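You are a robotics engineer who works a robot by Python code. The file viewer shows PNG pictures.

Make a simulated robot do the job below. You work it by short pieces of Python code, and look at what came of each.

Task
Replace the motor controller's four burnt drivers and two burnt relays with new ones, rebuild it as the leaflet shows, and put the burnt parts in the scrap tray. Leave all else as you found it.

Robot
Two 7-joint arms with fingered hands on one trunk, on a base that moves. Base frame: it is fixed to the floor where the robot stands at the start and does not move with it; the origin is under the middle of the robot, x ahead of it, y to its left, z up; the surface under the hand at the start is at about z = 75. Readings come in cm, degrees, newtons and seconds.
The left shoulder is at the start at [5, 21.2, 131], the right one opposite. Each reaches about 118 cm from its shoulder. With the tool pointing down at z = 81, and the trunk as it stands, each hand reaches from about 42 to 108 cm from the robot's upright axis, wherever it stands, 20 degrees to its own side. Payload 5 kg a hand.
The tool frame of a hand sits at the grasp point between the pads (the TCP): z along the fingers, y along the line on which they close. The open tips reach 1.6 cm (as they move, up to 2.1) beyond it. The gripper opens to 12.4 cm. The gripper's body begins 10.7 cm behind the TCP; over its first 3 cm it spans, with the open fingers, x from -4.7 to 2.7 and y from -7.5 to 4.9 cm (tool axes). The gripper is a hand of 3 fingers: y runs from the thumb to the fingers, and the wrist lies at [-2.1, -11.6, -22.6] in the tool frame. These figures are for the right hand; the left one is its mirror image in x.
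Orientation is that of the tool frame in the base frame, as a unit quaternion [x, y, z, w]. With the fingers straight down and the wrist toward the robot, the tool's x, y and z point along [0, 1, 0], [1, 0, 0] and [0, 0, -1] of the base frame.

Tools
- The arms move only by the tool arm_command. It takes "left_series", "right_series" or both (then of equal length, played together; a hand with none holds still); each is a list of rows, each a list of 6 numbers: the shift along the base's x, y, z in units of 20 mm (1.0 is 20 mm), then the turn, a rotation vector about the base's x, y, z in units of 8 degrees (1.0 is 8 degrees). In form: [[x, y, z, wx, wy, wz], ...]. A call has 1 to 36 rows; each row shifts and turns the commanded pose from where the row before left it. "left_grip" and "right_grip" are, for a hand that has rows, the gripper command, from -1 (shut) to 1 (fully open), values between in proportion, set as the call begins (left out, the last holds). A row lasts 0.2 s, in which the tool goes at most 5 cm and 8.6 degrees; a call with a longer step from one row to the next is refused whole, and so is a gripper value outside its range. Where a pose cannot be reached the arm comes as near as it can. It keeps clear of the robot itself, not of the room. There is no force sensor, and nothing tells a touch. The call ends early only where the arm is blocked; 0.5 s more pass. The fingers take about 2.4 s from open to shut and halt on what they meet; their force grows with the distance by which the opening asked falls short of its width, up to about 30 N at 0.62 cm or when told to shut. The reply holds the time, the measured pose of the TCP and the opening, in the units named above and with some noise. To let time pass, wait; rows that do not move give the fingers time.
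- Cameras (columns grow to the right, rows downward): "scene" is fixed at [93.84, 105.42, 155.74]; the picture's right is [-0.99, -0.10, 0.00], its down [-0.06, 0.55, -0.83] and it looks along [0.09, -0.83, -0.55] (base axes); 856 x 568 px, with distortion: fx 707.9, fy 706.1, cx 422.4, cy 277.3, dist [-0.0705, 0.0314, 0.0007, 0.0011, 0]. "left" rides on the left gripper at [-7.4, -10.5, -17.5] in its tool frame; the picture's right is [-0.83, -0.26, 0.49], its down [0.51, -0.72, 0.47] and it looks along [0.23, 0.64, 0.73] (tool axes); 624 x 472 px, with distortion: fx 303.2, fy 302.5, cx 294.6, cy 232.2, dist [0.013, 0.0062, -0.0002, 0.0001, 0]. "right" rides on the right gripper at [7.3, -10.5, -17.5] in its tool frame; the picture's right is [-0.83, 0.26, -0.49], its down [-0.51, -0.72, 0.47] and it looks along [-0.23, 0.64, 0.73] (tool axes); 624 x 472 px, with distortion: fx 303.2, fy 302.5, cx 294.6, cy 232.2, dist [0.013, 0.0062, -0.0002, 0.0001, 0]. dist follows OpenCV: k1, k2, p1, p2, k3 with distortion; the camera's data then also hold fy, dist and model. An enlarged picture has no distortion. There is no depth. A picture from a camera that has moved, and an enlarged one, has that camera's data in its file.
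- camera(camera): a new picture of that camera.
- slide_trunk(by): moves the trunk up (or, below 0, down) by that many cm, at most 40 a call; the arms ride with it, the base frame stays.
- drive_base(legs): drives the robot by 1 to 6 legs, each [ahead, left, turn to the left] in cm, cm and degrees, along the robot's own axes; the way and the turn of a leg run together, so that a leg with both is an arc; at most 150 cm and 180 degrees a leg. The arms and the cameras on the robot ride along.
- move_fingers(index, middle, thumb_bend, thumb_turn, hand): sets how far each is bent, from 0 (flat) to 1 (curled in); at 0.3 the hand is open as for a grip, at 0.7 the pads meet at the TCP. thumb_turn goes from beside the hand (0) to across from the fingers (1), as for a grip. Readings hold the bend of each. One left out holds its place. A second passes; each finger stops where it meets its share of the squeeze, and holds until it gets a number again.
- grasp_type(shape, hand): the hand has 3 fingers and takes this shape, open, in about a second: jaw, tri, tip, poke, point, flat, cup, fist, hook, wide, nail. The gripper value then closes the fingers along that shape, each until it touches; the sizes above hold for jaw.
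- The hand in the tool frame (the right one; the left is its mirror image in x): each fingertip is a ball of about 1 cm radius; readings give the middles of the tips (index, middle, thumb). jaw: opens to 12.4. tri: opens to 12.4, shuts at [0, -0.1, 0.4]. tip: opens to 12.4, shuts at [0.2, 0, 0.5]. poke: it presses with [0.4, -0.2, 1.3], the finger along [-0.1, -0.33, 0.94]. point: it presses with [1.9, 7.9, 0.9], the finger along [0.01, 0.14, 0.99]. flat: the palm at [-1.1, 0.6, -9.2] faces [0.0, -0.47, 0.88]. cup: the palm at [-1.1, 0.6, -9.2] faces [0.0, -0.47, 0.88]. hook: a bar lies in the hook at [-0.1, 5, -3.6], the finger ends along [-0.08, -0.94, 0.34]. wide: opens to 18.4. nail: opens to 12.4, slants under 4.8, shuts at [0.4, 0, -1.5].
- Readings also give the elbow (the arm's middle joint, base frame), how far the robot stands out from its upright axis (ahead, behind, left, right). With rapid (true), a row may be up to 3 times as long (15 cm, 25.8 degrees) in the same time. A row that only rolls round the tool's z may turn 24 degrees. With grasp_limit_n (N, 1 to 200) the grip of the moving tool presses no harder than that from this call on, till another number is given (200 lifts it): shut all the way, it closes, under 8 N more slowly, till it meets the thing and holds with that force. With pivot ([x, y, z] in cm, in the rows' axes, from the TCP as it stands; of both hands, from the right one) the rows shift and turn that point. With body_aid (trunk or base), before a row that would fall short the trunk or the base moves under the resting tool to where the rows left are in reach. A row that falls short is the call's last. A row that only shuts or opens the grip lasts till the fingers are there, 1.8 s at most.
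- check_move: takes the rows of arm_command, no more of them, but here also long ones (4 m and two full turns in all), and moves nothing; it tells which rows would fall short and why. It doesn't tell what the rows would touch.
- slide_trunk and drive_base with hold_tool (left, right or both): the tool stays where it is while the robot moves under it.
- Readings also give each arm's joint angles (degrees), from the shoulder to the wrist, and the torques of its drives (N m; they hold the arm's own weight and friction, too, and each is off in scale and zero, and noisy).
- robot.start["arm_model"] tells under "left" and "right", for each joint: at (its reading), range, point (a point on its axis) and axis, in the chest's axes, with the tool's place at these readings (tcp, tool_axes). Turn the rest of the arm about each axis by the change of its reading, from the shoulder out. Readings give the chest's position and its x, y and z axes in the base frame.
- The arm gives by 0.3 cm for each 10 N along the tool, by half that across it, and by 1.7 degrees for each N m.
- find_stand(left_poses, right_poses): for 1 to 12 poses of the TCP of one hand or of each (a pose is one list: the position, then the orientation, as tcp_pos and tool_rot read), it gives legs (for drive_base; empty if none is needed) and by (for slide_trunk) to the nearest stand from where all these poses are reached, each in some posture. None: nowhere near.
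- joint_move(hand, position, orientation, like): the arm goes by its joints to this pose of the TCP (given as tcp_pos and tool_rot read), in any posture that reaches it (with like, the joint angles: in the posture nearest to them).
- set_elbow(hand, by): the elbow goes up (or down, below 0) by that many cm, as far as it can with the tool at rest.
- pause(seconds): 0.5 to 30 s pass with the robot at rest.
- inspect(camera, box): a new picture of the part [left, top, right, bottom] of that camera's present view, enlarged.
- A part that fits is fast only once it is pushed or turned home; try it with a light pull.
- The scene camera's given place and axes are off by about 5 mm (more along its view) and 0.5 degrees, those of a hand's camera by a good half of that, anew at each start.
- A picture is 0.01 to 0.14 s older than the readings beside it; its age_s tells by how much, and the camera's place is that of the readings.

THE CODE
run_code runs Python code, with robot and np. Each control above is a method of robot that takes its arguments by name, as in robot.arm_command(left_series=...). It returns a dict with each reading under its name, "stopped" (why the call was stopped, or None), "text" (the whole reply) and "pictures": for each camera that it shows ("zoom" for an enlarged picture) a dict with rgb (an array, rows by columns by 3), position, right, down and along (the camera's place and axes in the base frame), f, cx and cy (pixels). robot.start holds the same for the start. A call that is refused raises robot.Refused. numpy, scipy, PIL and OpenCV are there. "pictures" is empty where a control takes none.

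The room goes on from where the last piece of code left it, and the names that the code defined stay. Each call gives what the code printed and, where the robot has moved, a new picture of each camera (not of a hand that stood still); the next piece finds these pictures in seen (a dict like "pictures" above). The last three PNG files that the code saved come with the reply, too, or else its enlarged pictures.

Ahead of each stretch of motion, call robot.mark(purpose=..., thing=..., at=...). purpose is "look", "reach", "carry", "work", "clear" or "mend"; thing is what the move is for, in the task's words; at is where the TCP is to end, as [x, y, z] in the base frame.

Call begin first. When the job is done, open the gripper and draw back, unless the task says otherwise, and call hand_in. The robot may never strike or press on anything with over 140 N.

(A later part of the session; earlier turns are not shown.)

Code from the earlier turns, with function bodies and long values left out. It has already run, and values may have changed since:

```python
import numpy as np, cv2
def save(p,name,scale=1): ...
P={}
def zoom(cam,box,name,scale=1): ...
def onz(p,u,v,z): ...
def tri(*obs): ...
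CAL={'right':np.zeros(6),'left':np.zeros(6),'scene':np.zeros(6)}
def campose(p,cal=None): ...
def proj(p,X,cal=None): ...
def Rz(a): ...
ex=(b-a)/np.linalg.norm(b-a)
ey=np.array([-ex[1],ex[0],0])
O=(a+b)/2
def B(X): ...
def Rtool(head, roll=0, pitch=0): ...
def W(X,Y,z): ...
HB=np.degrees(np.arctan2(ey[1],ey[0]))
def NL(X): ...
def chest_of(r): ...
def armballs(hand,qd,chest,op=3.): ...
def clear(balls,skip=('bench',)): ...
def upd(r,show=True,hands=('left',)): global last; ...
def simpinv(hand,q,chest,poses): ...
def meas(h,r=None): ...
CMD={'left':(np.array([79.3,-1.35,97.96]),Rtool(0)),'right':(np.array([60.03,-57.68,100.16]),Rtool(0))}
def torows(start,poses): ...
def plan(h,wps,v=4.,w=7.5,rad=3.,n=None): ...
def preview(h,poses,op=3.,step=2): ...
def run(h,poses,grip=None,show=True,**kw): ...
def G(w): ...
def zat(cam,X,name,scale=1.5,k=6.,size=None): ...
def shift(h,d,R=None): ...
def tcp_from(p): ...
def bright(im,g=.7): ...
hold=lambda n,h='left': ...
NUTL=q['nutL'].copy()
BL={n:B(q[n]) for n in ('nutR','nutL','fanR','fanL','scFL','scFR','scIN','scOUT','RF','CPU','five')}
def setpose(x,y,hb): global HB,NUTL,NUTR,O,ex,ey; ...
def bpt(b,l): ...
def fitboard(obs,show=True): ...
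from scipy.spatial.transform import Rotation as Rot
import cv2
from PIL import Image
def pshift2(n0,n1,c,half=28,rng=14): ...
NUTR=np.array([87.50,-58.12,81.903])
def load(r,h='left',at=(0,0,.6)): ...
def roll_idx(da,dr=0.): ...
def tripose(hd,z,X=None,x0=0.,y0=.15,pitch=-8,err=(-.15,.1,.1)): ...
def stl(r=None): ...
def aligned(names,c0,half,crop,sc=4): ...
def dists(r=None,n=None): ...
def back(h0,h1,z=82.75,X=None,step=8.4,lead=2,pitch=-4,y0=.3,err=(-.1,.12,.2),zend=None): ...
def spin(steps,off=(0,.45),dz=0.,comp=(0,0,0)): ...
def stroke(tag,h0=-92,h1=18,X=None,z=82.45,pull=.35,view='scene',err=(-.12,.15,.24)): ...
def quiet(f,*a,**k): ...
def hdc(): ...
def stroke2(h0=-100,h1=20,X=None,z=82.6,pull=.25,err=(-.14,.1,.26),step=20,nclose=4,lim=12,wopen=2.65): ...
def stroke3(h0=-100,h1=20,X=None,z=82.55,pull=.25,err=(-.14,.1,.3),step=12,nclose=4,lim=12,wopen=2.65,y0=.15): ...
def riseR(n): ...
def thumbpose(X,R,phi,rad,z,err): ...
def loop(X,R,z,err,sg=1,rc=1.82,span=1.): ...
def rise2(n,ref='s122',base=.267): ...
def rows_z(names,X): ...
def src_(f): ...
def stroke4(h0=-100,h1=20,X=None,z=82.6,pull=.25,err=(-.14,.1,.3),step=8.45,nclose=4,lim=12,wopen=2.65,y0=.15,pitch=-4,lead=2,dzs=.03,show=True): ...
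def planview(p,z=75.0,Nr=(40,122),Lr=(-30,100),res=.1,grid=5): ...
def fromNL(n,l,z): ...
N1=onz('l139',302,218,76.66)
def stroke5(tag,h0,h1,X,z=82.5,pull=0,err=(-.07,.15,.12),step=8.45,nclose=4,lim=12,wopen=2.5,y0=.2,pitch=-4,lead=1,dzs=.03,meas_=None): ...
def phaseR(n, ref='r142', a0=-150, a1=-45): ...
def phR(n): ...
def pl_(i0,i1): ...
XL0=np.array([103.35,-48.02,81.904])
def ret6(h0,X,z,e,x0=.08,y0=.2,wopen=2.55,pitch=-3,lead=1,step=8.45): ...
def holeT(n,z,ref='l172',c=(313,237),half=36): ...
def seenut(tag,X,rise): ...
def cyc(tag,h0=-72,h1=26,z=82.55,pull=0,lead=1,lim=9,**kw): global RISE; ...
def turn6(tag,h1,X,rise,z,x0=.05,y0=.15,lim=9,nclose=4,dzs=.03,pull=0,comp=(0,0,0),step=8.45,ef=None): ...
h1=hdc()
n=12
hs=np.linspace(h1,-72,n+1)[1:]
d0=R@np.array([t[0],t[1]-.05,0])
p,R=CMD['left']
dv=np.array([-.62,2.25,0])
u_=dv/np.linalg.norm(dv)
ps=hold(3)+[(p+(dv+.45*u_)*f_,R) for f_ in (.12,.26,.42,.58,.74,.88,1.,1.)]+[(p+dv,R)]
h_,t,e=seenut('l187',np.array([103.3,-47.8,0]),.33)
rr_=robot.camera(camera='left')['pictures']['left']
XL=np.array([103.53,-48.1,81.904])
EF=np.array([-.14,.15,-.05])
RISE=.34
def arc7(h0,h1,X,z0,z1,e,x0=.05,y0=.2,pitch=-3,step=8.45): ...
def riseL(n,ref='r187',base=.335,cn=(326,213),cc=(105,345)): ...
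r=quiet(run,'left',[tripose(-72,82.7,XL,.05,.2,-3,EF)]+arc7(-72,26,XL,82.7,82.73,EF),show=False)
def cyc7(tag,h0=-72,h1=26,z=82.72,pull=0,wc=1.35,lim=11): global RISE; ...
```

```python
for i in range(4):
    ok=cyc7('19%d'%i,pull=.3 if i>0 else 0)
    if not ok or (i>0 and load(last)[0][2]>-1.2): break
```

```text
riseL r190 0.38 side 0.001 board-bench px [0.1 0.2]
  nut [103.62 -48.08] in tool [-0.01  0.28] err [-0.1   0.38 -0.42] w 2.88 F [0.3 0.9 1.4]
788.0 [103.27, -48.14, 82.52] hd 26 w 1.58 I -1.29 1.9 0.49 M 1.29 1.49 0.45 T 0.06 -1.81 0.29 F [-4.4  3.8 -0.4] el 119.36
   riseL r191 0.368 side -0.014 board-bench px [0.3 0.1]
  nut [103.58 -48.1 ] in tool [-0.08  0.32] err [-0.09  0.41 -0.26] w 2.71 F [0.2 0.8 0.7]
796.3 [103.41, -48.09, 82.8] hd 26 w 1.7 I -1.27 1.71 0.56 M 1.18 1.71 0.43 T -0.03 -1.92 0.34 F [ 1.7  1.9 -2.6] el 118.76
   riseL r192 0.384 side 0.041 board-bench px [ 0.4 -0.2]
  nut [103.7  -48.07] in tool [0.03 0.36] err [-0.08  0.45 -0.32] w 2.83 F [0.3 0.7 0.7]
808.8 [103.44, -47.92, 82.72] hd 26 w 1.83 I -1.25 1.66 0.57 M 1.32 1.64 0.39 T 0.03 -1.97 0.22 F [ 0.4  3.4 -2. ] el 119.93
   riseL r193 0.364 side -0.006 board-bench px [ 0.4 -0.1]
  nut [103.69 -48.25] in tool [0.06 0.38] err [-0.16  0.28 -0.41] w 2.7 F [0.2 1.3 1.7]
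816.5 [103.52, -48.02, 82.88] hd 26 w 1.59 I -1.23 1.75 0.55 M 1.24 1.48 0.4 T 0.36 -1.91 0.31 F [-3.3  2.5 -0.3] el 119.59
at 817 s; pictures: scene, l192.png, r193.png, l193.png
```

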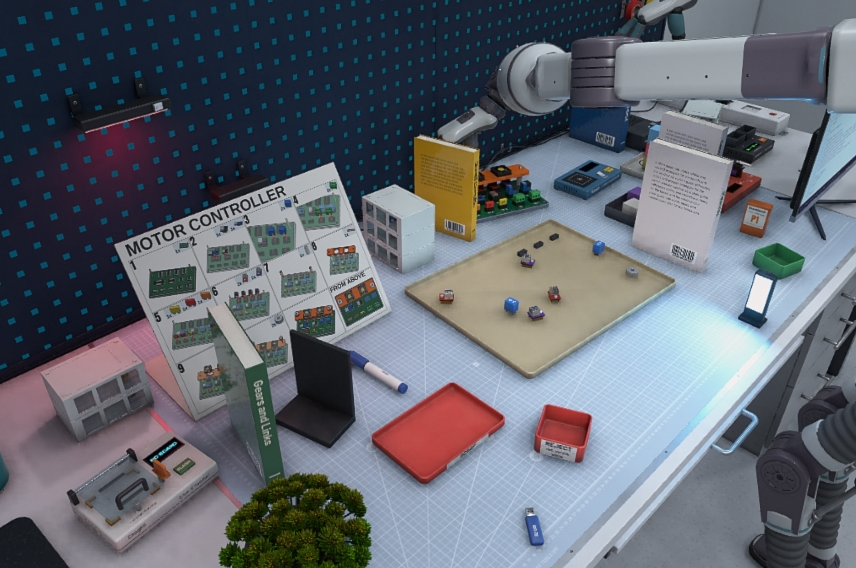

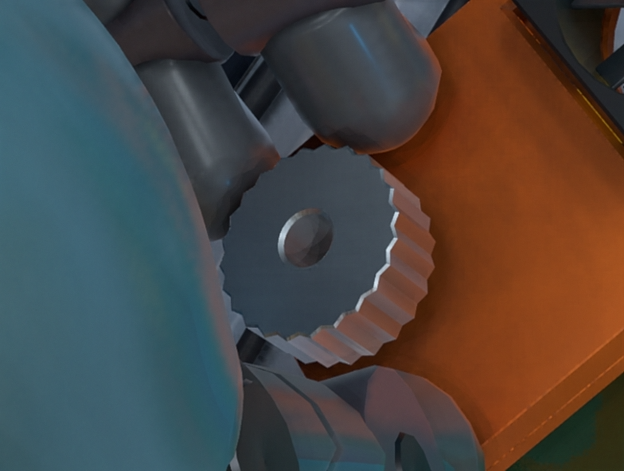

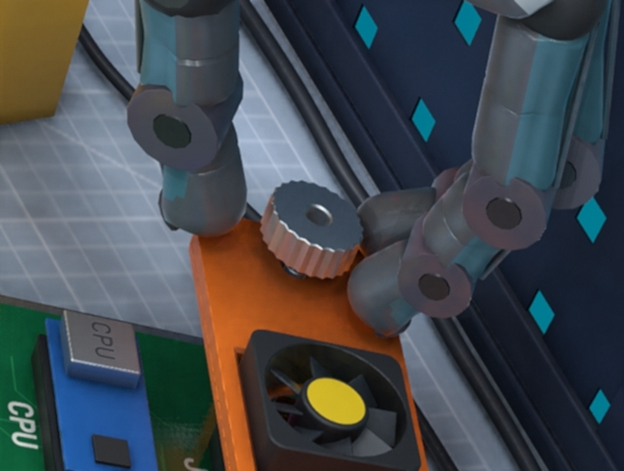

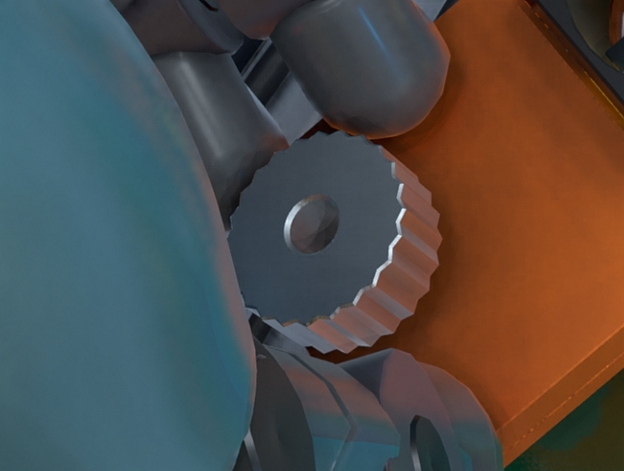

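```python
r=run('left',[shift('left',[-.05,.1,.6])],show=False); stl(); zat('right',XL0,'r194',1.,8); zat('left',XL+[0,0,1],'l194',1.,6); print(last['chest position'],last['trunk travel left (down, up)'])
```

```text
err [ 0.17  0.3  -0.26] [-0.23  0.12  0.24] 
817.4 [103.72, -48.03, 83.44] hd 26 w 1.44 I -1.26 1.88 0.53 M 1.34 1.46 0.34 T 0.51 -1.69 0.31 F [ 0.5  0.3 -0.9] el 120.31
[22.71, -0.98, 131.54] [-49.6, 6.8]
at 817 s; pictures: scene, left, r194.png, l194.png
```

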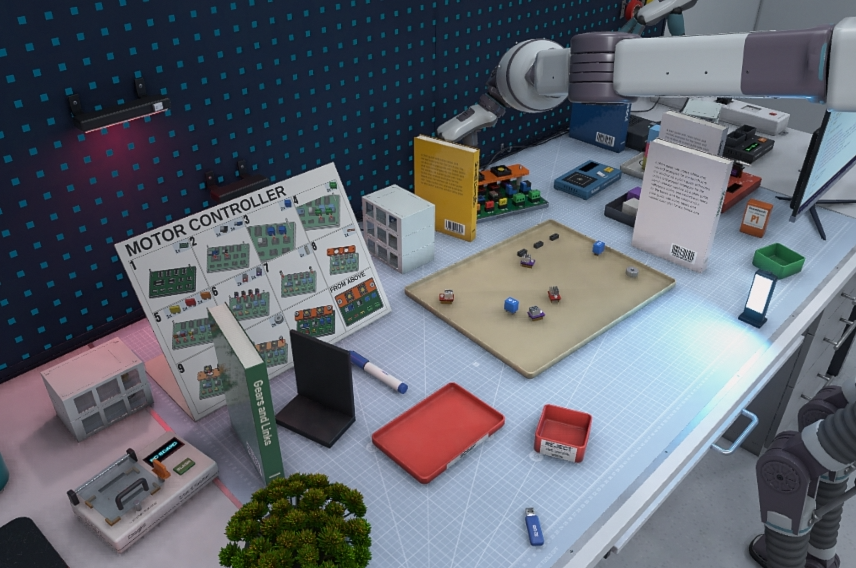

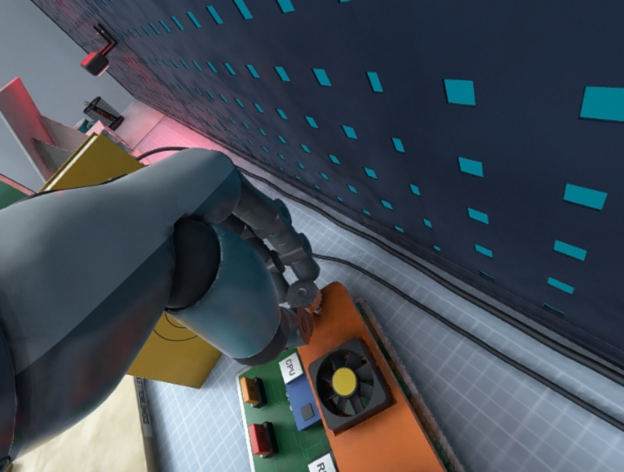

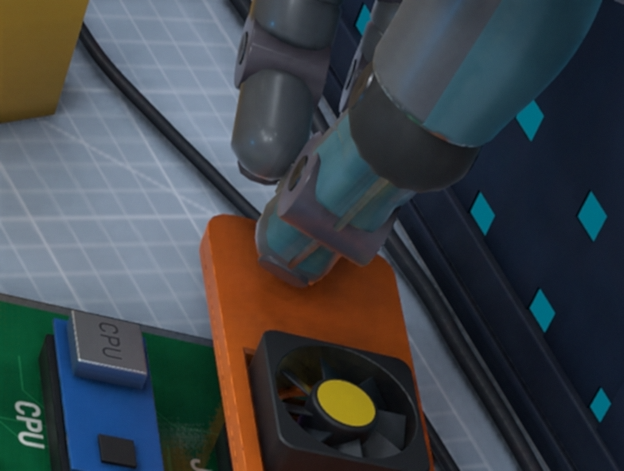

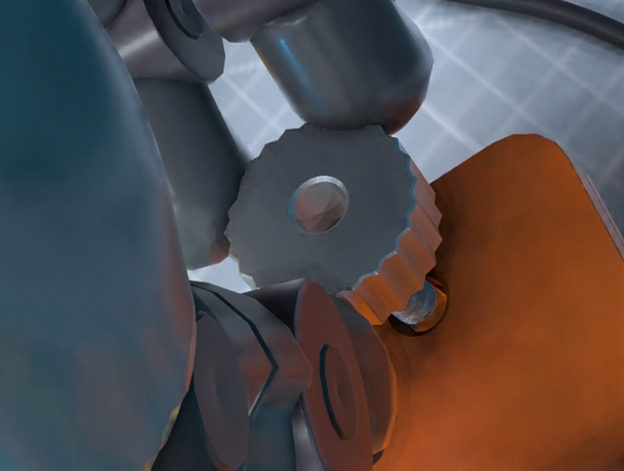

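```python
NP2=fromNL(62.3,39.4,75.14); Rt=Rtool(-45,0,-3); p0,R0=CMD['left']
off=Rt@np.array([-.15,.2,0]); off[2]=0; tgt=NP2-off-np.array([-.05,.15,0])
wps=[(p0+[0,0,4.5],R0),(fromNL(88,29,89),Rtool(-25,0,-3)),(tgt+[0,0,7],Rt),(tgt+[0,0,2.9],Rt)]
ps=plan('left',wps,v=3.2,w=6.5,rad=3.); preview('left',ps)
robot.mark(purpose='carry',thing='left thumb nut',at=list(np.round(NP2+[0,0,2.1],1)))
r=run('left',ps,show=False); stl()
zat('scene',NP2+[0,0,1.5],'s195',1.,10); zat('left',NP2+[0,0,2.3],'l195',1.,5)
```

```text
rows 21 min clearance (np.float64(3.7), 'wall') at row 0 final q [  97.   69. -128.  133.    1.  -57.  100.] elbow [ 39.883  78.337 124.321] min j4 45 max|j6| 84
  err [ 0.04  0.16 -0.37] [-0.09 -0.03  0.33] 
822.8 [73.07, -9.88, 77.67] hd -45 w 1.58 I -1.26 1.88 0.53 M 1.19 1.62 0.41 T 0.25 -2.02 0.4 F [ 0.  -0.3  0.7] el 123.07
at 823 s; pictures: scene, left, s195.png, l195.png
```

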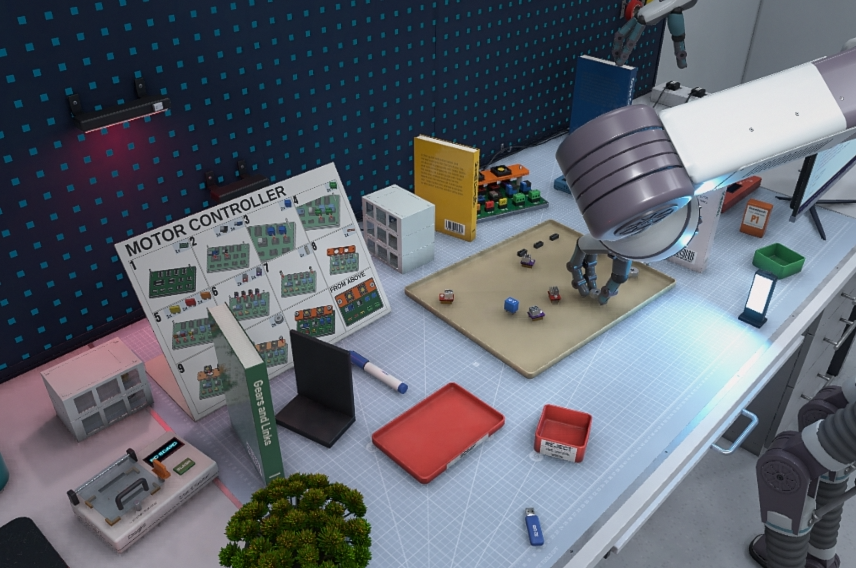

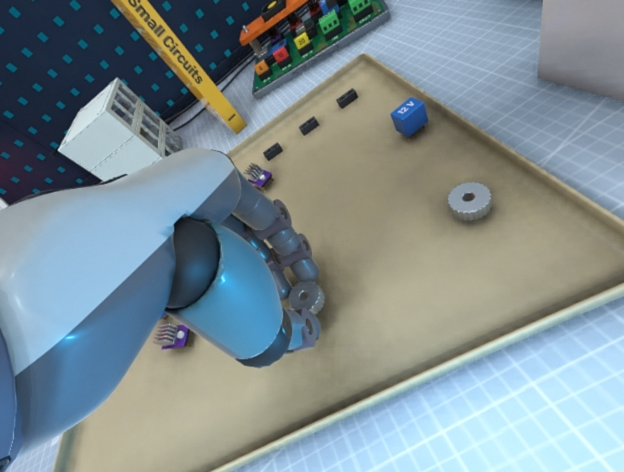

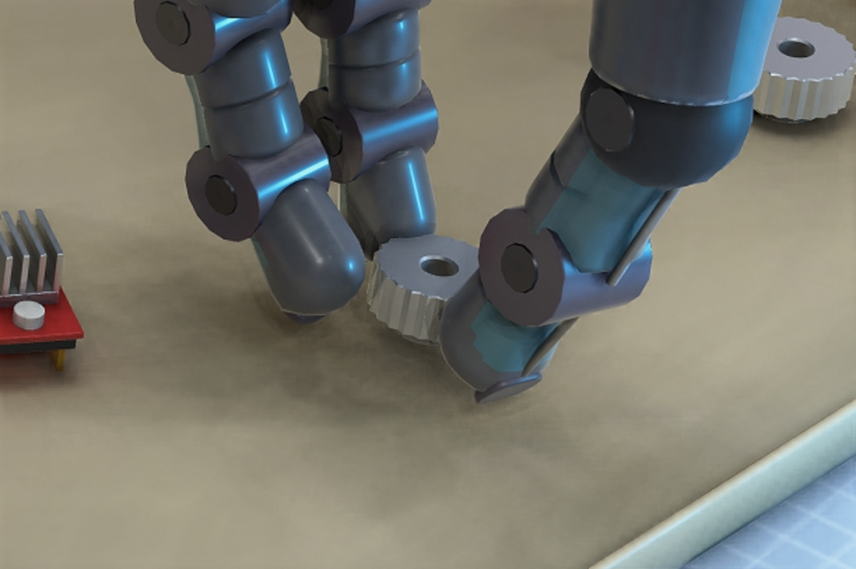

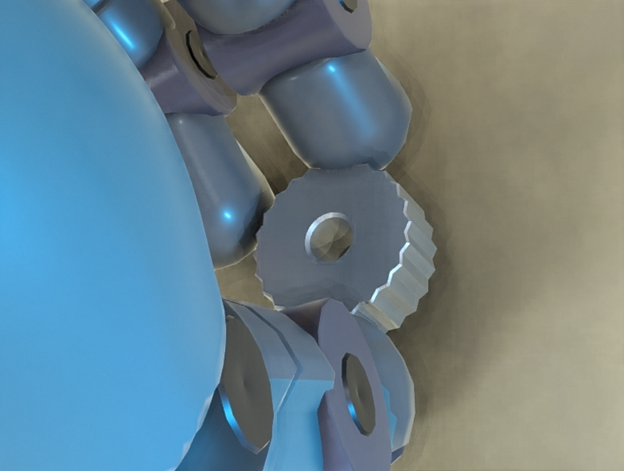

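```python
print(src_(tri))
X_=tri([('s195',439,266),('l195',329,237)]) if True else None; print(X_)
print(tri([('s139',415,288),('l139',302,218)]))
```

```text
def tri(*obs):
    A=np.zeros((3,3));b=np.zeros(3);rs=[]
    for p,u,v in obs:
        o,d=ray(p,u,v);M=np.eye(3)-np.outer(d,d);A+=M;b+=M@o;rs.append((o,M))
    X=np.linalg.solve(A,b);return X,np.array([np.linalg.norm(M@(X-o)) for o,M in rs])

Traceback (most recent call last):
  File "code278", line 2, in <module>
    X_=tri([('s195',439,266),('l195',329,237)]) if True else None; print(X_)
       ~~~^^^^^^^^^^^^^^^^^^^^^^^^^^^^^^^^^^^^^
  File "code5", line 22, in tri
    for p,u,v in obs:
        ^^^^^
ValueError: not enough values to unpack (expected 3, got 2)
at 823 s; pictures: none, as the robot has not moved
```

```python
Xa,ra=tri(('s195',439,266),('l195',329,237)); Xb,rb=tri(('s139',415,288),('l139',302,218)); print(Xa,ra,NL(Xa)); print(Xb,rb,NL(Xb))
print(onz('s195',439,266,77.1),onz('l195',329,237,77.1),onz('s139',415,288,76.66),onz('l139',302,218,76.66))
```

```text
[ 72.894 -10.233  77.131] [0.06 0.06] [62.27  39.252 77.131]
[ 64.656 -20.036  76.498] [0.103 0.103] [62.309 26.447 76.498]
[ 72.856 -10.197  77.1  ] [ 72.981 -10.275  77.1  ] [ 64.678 -19.625  76.66 ] [ 64.65  -20.051  76.66 ]
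at 823 s; pictures: none, as the robot has not moved
```

```python
r=run('left',[shift('left',[0,0,-.35]),shift('left',[0,0,-.54])],show=False); stl()
robot.mark(purpose='clear',thing='left thumb nut',at=list(np.round(NP2+[0,0,2.1],1)))
s_=shift('left',[0,0,.06]); r=run('left',[s_,s_,s_],grip=G(3.2),show=False); stl()
zat('scene',NP2+[0,0,1.5],'s196',1.,10); zat('left',NP2+[0,0,1.5],'l196',1.,5)
print(BL); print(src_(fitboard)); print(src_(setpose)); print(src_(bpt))
```

```text
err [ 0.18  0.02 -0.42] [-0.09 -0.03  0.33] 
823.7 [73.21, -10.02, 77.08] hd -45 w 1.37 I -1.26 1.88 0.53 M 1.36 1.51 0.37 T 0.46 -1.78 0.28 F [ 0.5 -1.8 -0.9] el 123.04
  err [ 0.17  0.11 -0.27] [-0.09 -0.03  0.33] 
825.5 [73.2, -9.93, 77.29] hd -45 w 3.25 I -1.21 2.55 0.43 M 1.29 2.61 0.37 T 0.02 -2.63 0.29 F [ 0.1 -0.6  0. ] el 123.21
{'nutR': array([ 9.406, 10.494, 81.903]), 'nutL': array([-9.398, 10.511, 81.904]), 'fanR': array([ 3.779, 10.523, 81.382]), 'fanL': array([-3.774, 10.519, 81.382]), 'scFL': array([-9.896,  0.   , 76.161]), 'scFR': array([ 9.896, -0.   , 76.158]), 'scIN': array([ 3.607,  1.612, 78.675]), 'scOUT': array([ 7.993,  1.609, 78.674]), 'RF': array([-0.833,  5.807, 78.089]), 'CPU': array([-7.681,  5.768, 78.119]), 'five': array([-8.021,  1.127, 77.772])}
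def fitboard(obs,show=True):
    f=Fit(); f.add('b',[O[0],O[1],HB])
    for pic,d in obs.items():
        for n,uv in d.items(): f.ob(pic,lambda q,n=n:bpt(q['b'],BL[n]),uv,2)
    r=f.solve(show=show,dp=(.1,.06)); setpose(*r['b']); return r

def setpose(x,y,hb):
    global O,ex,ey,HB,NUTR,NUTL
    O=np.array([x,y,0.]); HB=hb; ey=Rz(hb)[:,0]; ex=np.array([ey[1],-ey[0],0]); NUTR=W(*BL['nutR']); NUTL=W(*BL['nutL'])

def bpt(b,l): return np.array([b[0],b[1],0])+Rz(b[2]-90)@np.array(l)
at 826 s; pictures: scene, left, s196.png, l196.png
```

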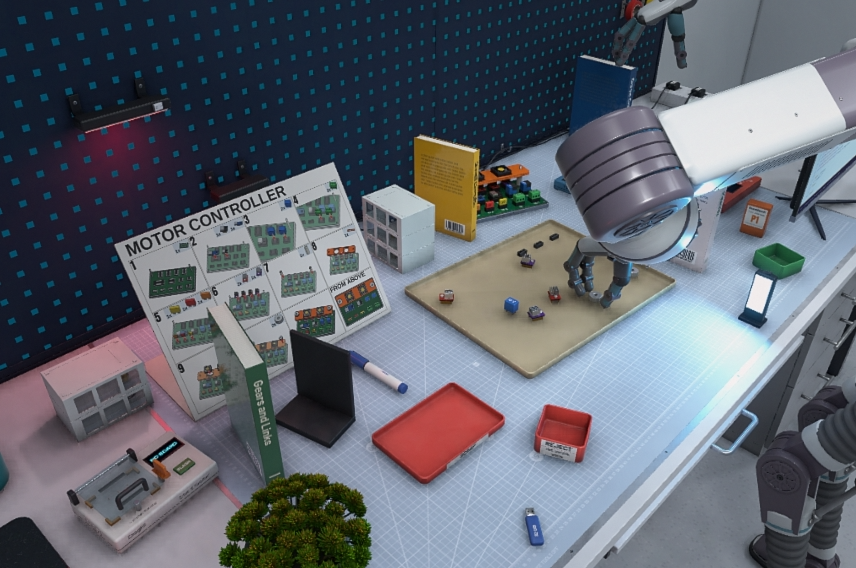

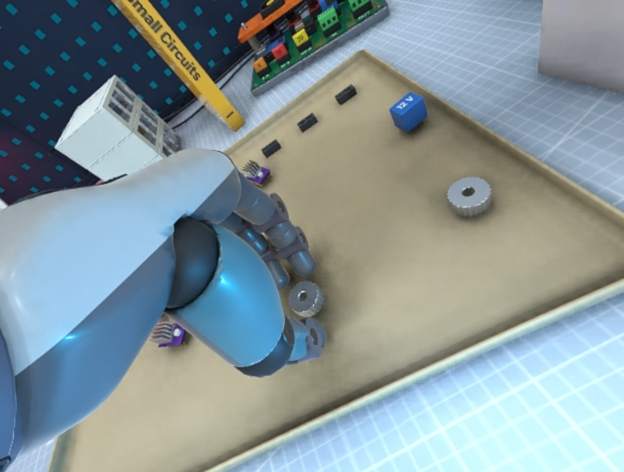

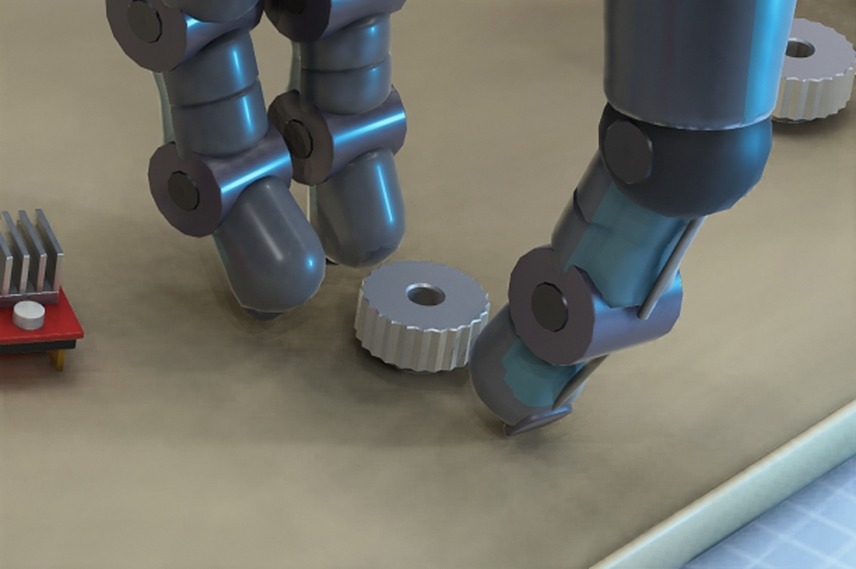

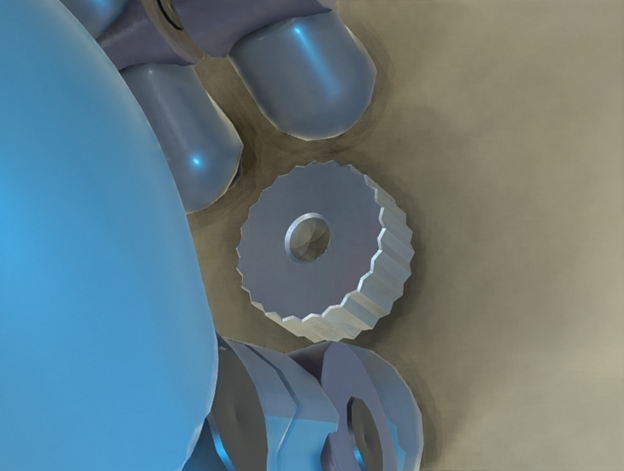

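```python
N2=onz('l196',307,238,76.66); print(N2,NL(N2))
zat('left',N1,'l197',1.,6)
fitboard({'f187':{'fanL':(721,497),'fanR':(884,360),'scIN':(1143,564),'scFL':(826,916),'RF':(898,570),'CPU':(744,693)}}); print(O,HB,NUTR,NUTL)
```

```text
[ 73.054 -10.096  76.66 ] [62.303 39.46  76.66 ]
b [ 90.079 -44.15  -58.467] +- [0.108 0.111 0.226]
dpleft_9289_-3921_9949 [-0.024 -0.024 -0.033 -0.003 -0.     0.002] +- [0.093 0.093 0.085 0.06  0.06  0.06 ]
rms 0.4620538582929984
[ 90.079 -44.15    0.   ] -58.46739252650133 [ 87.55  -58.013  81.903] [103.587 -48.193  81.904]
at 826 s; pictures: l197.png
```

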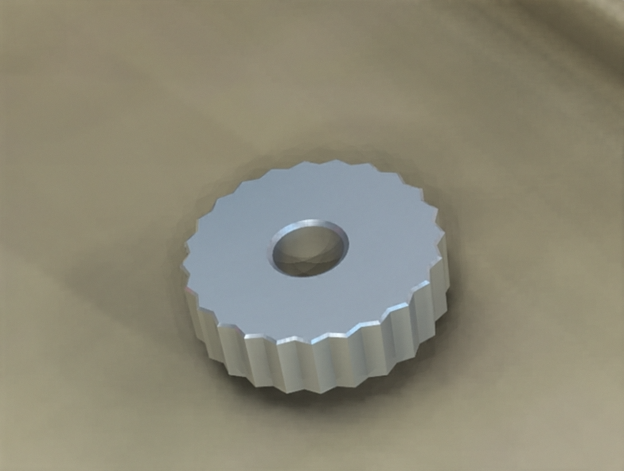

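```python
print(NL(onz('l197',308,247,76.66)))
for i in range(4):
    r_=robot.camera(camera='left'); print(r_.get('left_tcp_pos'),r_.get('left_tool_rot'),r_.get('left_grip_width'),r_['pictures']['left']['position'],r_['t'] if 't' in r_ else None)
print(r_.keys()); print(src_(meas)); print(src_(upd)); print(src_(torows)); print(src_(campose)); print(CAL)
```

```text
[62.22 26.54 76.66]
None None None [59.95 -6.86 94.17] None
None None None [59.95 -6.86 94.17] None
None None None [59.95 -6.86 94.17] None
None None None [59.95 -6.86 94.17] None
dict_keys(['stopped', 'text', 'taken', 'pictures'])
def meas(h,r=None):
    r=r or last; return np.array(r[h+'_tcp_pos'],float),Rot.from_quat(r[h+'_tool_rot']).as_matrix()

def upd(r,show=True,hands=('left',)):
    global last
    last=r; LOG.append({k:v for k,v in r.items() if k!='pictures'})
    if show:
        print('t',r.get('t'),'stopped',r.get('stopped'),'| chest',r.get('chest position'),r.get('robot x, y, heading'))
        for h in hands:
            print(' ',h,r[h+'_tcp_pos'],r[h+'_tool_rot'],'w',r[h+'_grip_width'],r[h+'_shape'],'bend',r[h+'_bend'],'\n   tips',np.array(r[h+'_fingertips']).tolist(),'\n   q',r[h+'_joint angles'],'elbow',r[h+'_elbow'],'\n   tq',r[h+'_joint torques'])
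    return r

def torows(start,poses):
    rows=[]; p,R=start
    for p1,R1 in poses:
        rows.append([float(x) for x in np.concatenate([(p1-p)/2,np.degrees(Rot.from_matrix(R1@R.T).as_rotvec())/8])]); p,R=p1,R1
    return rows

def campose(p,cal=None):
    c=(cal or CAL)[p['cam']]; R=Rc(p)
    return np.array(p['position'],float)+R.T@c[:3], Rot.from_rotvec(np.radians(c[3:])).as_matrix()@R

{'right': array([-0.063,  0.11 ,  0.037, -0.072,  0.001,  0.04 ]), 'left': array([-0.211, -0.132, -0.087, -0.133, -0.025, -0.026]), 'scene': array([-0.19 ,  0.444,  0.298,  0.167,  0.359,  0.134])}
at 826 s; pictures: none, as the robot has not moved
```

```python
AE=np.array([.12,.12,-.3]); ARz=.3
def cmdof(p,R): return (np.array(p,float)-AE,Rz(-ARz)@R)
def go(wps,grip=None,v=3.6,w=7,rad=3.,pre=(),post=(),n=None,learn=True,**kw):
    global AE,ARz
    ps=list(pre); C0=CMD['left']
    if ps: CMD['left']=ps[-1]
    ps=ps+plan('left',[cmdof(*x) for x in wps],v=v,w=w,rad=rad,n=n); CMD['left']=C0
    ps=ps+[ps[-1]]*(post if isinstance(post,int) else 0)
    c=chest_of(last); qs=simpinv('left',np.array(last['left_joint angles']),c,ps); cl=[clear(armballs('left',qq,c,3.))[0] for qq in qs]; i=int(np.argmin([x[0] for x in cl]))
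    print('rows',len(ps),'clear',cl[i],'row',i,'q',np.round(qs[-1]))
    if kw.pop('dry',False): return ps
    assert cl[i][0]>kw.pop('minc',1.0),'clearance'
    r=quiet(run,'left',ps,grip=grip,show=False,**kw)
    if r['stopped']: print('STOPPED',r['stopped'])
    p,R=meas('left'); e=p-CMD['left'][0]; er=np.degrees(Rot.from_matrix(R@CMD['left'][1].T).as_rotvec())
    if learn: AE=.3*AE+.7*e; ARz=.4*ARz+.6*er[2]
    print('   err',np.round(e,2),np.round(er,2)); stl(); return r
def here(): return CMD['left'][0]+AE,Rz(ARz)@CMD['left'][1]
def snap(name,cam='left',scale=2):
    P[name]=dict(robot.camera(camera=cam)['pictures'][cam],cam=cam,scale=scale); save(P[name],name+'.png',scale)
p0,R0=here(); Rp=Rtool(HB,0,-1.3)
robot.mark(purpose='reach',thing='orange plate',at=list(np.round(W(0,10.5,80.5),1)))
r=go([(p0+[0,0,7],R0),(fromNL(84,30,87),Rtool(-50,0,-2)),(W(0,10.5,87.5),Rp),(W(0,10.5,84.2),Rp)],grip=G(6.6))
snap('f200'); zoom('scene',[470,120,600,220],'s200',1.2)
```

```text
rows 18 clear (np.float64(5.6), 'wall') row 16 q [ 107.   25. -117.   68.   68.  -31.   46.]
   err [ 0.12  0.4  -0.42] [0.21 0.07 0.34]
829.7 [95.57, -52.82, 84.08] hd -58 w 6.46 I -1.18 4.17 0.48 M 1.15 4.28 0.42 T 0.02 -4.47 0.27 F [-0.3  0.2  0.3] el 126.59
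at 830 s; pictures: scene, left, f200.png, s200.png
```

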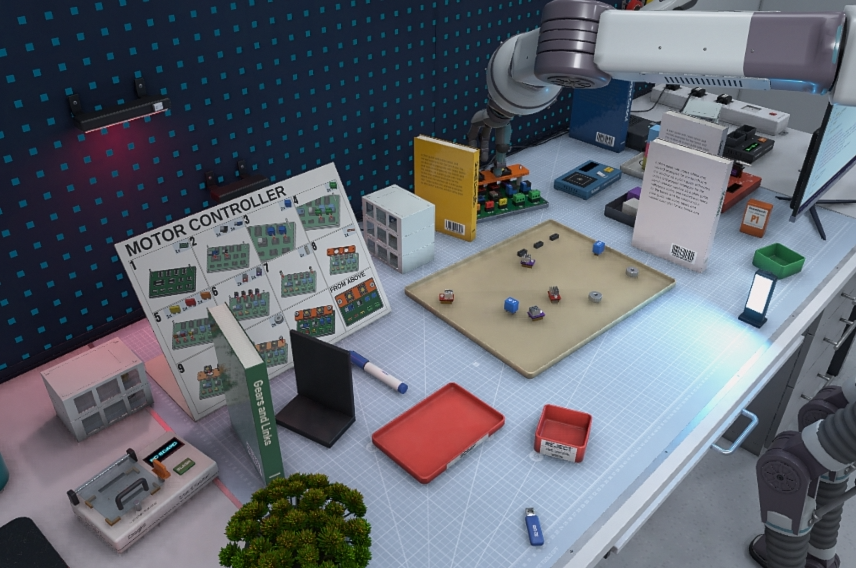

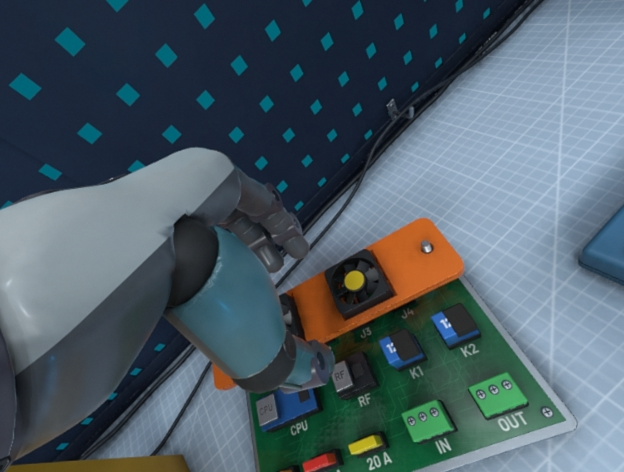

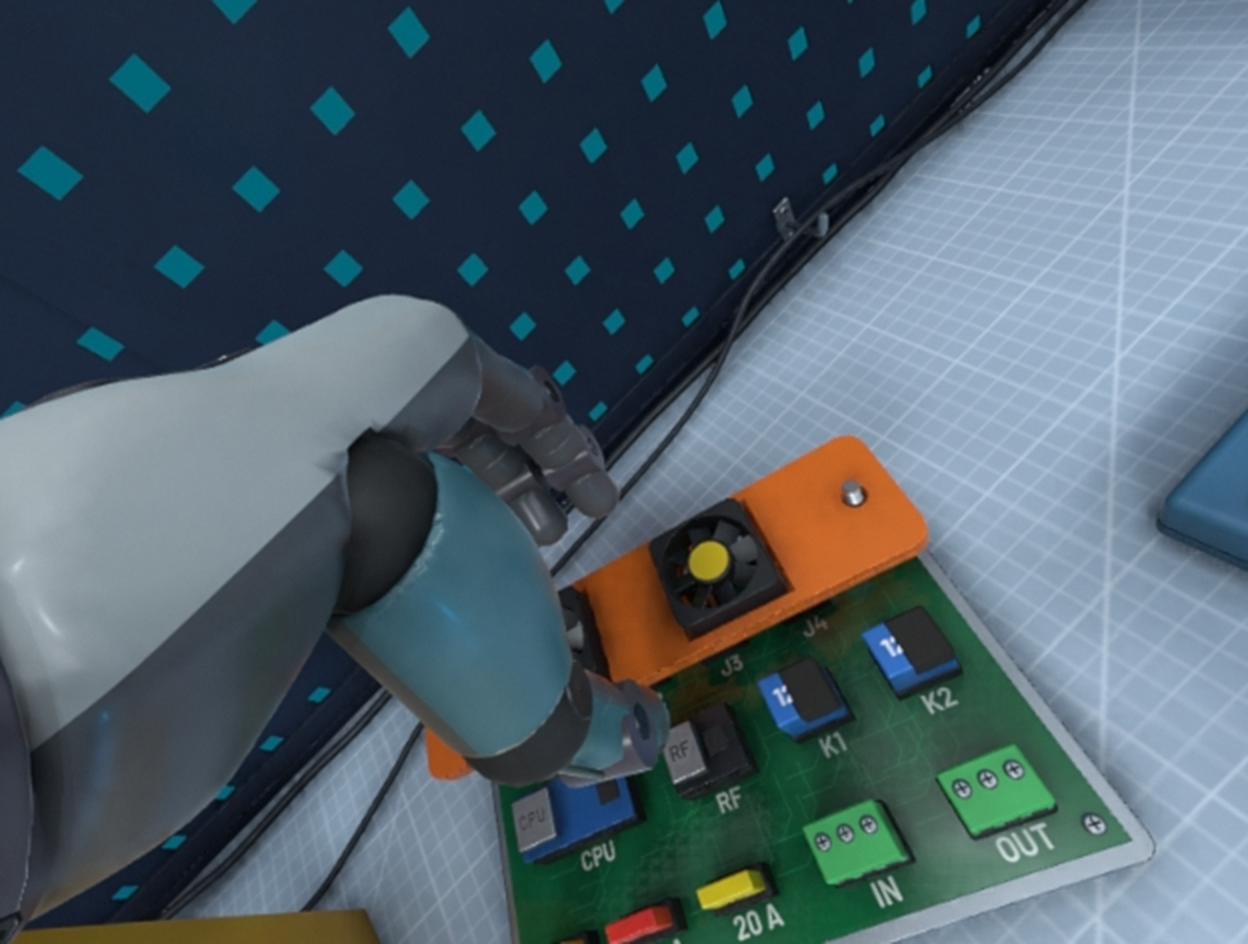

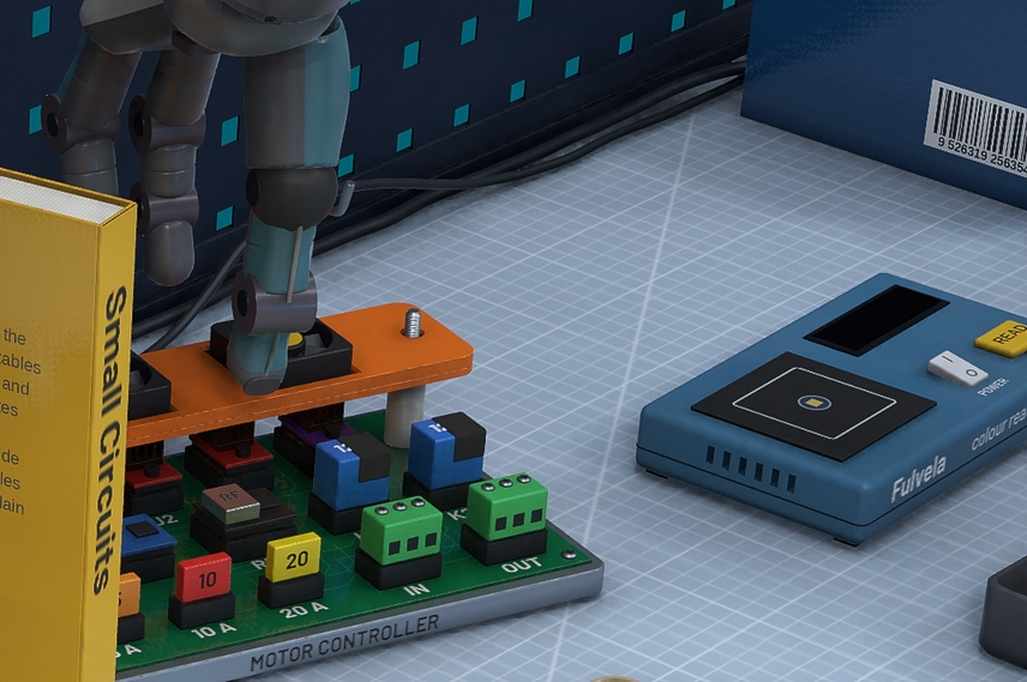

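```python
fitboard({'f200':{'scIN':(846,832),'scOUT':(988,778),'scFR':(1094,823),'RF':(680,752),'CPU':(532,819)},'f187':{'scIN':(1143,564),'scFL':(826,916),'RF':(898,570),'CPU':(744,693)}}); print(O,HB)
def boardview(n,z,Xr=(-12,12),Yr=(6,15),res=.02,grid=1,g=.8):
    Xs=np.arange(Xr[0],Xr[1],res); Ys=np.arange(Yr[1],Yr[0],-res); XX,YY=np.meshgrid(Xs,Ys)
    pts=O+XX.reshape(-1,1)*ex+YY.reshape(-1,1)*ey+[0,0,z]; uv=proj(dict(P[n],scale=1),pts).astype(np.float32)
    im=bright(cv2.remap(np.clip(P[n]['rgb'],0,255).astype(np.uint8),uv[:,0].reshape(XX.shape),uv[:,1].reshape(XX.shape),cv2.INTER_CUBIC),g).copy()
    if grid:
        for x in np.arange(np.ceil(Xr[0]/grid)*grid,Xr[1],grid):
            u=int(round((x-Xr[0])/res)); cv2.putText(im,'%g'%x,(u-6,12),0,.4,(255,255,0),1)
            for y in np.arange(np.ceil(Yr[0]/grid)*grid,Yr[1],grid): cv2.drawMarker(im,(u,int(round((Yr[1]-y)/res))),(0,255,255),0,7,1)
        for y in np.arange(np.ceil(Yr[0]/grid)*grid,Yr[1],grid): cv2.putText(im,'%g'%y,(2,int(round((Yr[1]-y)/res))+4),0,.4,(255,255,0),1)
    return im
zoom('left',[270,200,490,366],'l200',1.)
Image.fromarray(boardview('l200',80.38,(-3,12),(6.5,14.5),.0125)).save('bv.png')
```

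```text
b [ 90.173 -44.197 -58.579] +- [0.081 0.079 0.186]
dpleft_8368_-4733_10130 [ 0.052  0.048 -0.055  0.015 -0.006  0.011] +- [0.078 0.078 0.08  0.06  0.059 0.06 ]
dpleft_9289_-3921_9949 [-0.077 -0.042  0.039 -0.011  0.009 -0.007] +- [0.08  0.075 0.079 0.06  0.059 0.059]
rms 0.45295214990552374
[ 90.173 -44.197   0.   ] -58.579424201334085
at 830 s; pictures: l200.png, bv.png
```

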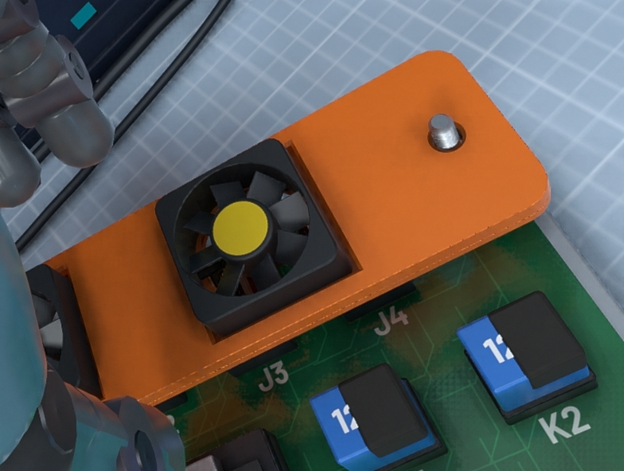

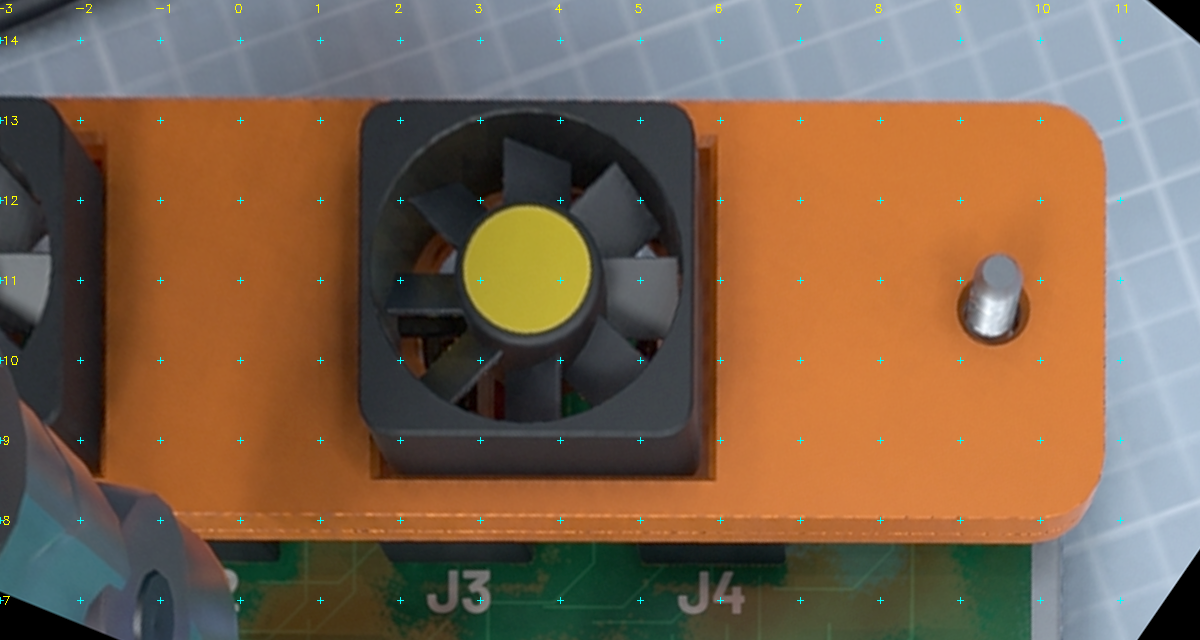

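```python
p_,R_=tcp_from('l200'); AE=p_-CMD['left'][0]; print(B(p_),AE)
Rp=Rtool(HB,0,-1.3)
r=go([(W(0,10.74,80.5),Rp)],v=1.6); print(B(np.array(r['left_tcp_pos'])))
zoom('scene',[480,150,550,200],'s201',1.2); zat('right',W(0,10.5,80),'r201',1.3,6)
```

```text
[-0.068 10.14  84.066] [ 0.066  0.405 -0.434]
rows 4 clear (np.float64(5.1), 'wall') row 3 q [ 104.   23. -117.   63.   68.  -28.   45.]
   err [ 0.13  0.27 -0.28] [0.21 0.07 0.48]
831.0 [95.84, -53.5, 80.65] hd -58 w 6.46 I -1.18 4.17 0.48 M 1.15 4.28 0.42 T 0.02 -4.47 0.27 F [-0.7 -0.  -0.1] el 123.98
[ 0.014 10.894 80.65 ]
at 831 s; pictures: scene, left, s201.png, r201.png
```

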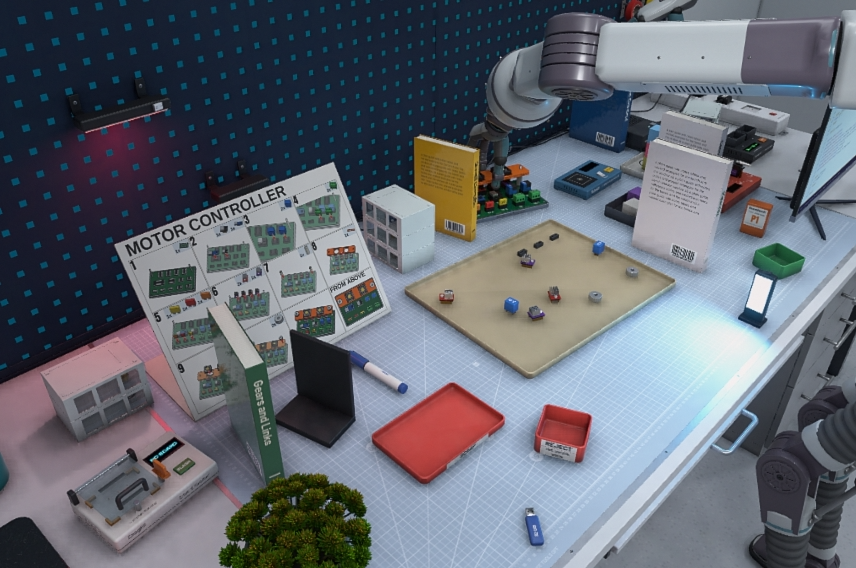

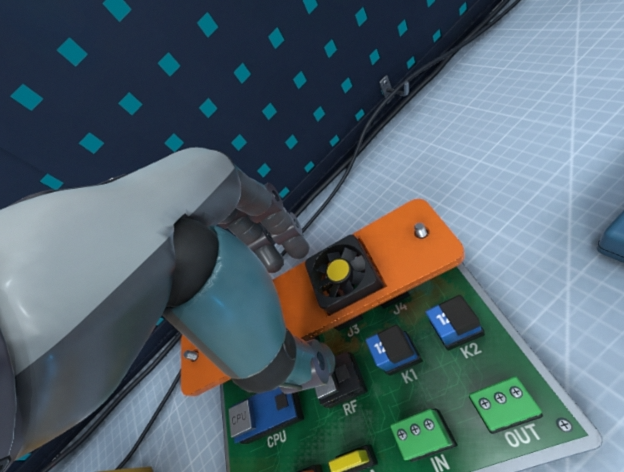

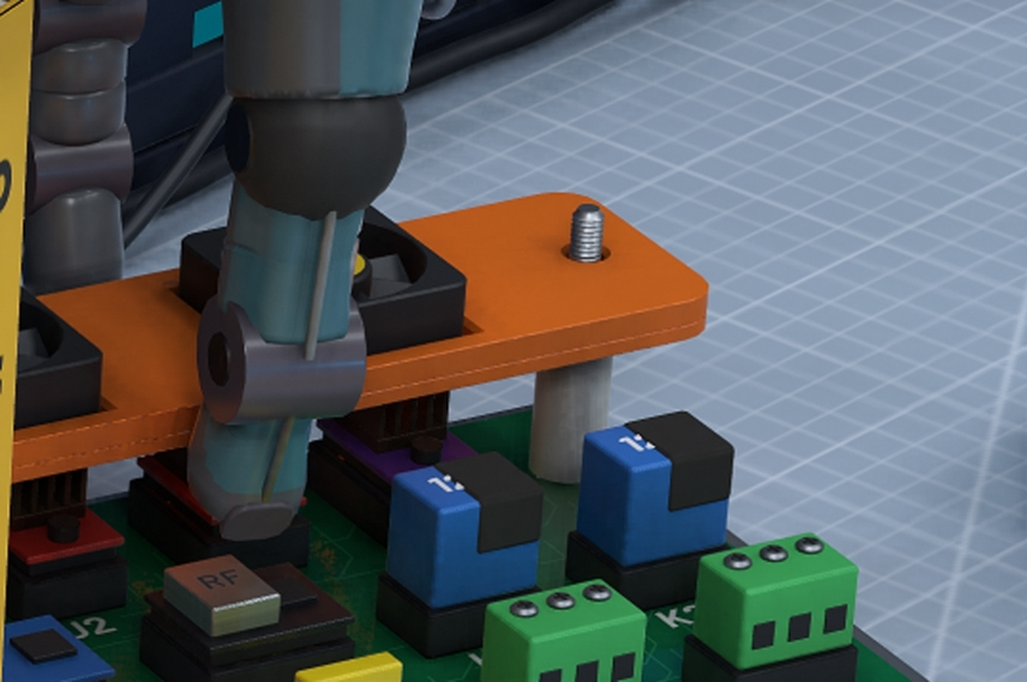

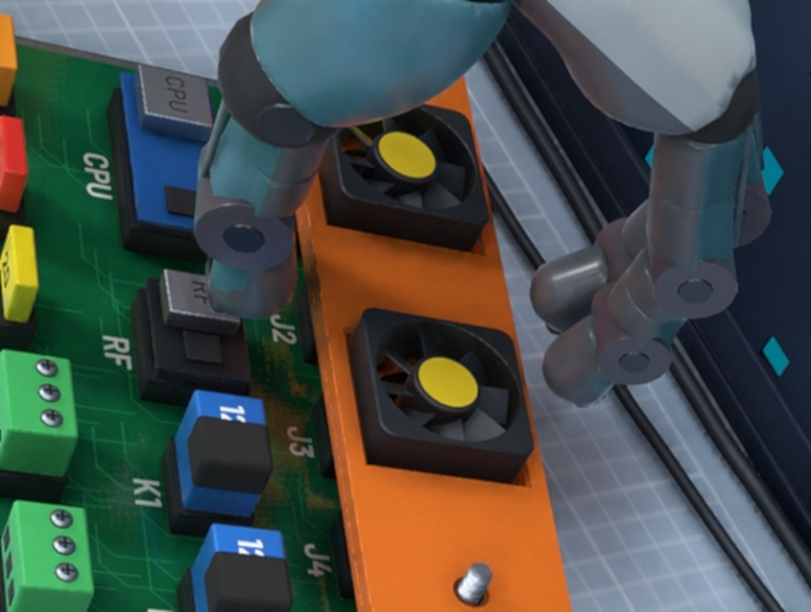

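```python
s_=shift('left',-.08*ey+[0,0,-.12])
r=quiet(run,'left',[s_]*4,grip=-1,grasp_limit_n=14,show=False); stl(); print(B(np.array(r['left_tcp_pos'])))
zat('right',W(0,10.5,80),'r202',1.3,6); snap('f202')
```

```text
832.2 [95.88, -53.56, 80.56] hd -58 w 4.9 I -1.25 3.15 0.37 M 1.3 3.08 0.49 T -0.08 -4.0 0.26 F [-0.7  0.2  1.6] el 124.02
[ 0.011 10.966 80.56 ]
at 832 s; pictures: scene, left, r202.png, f202.png
```

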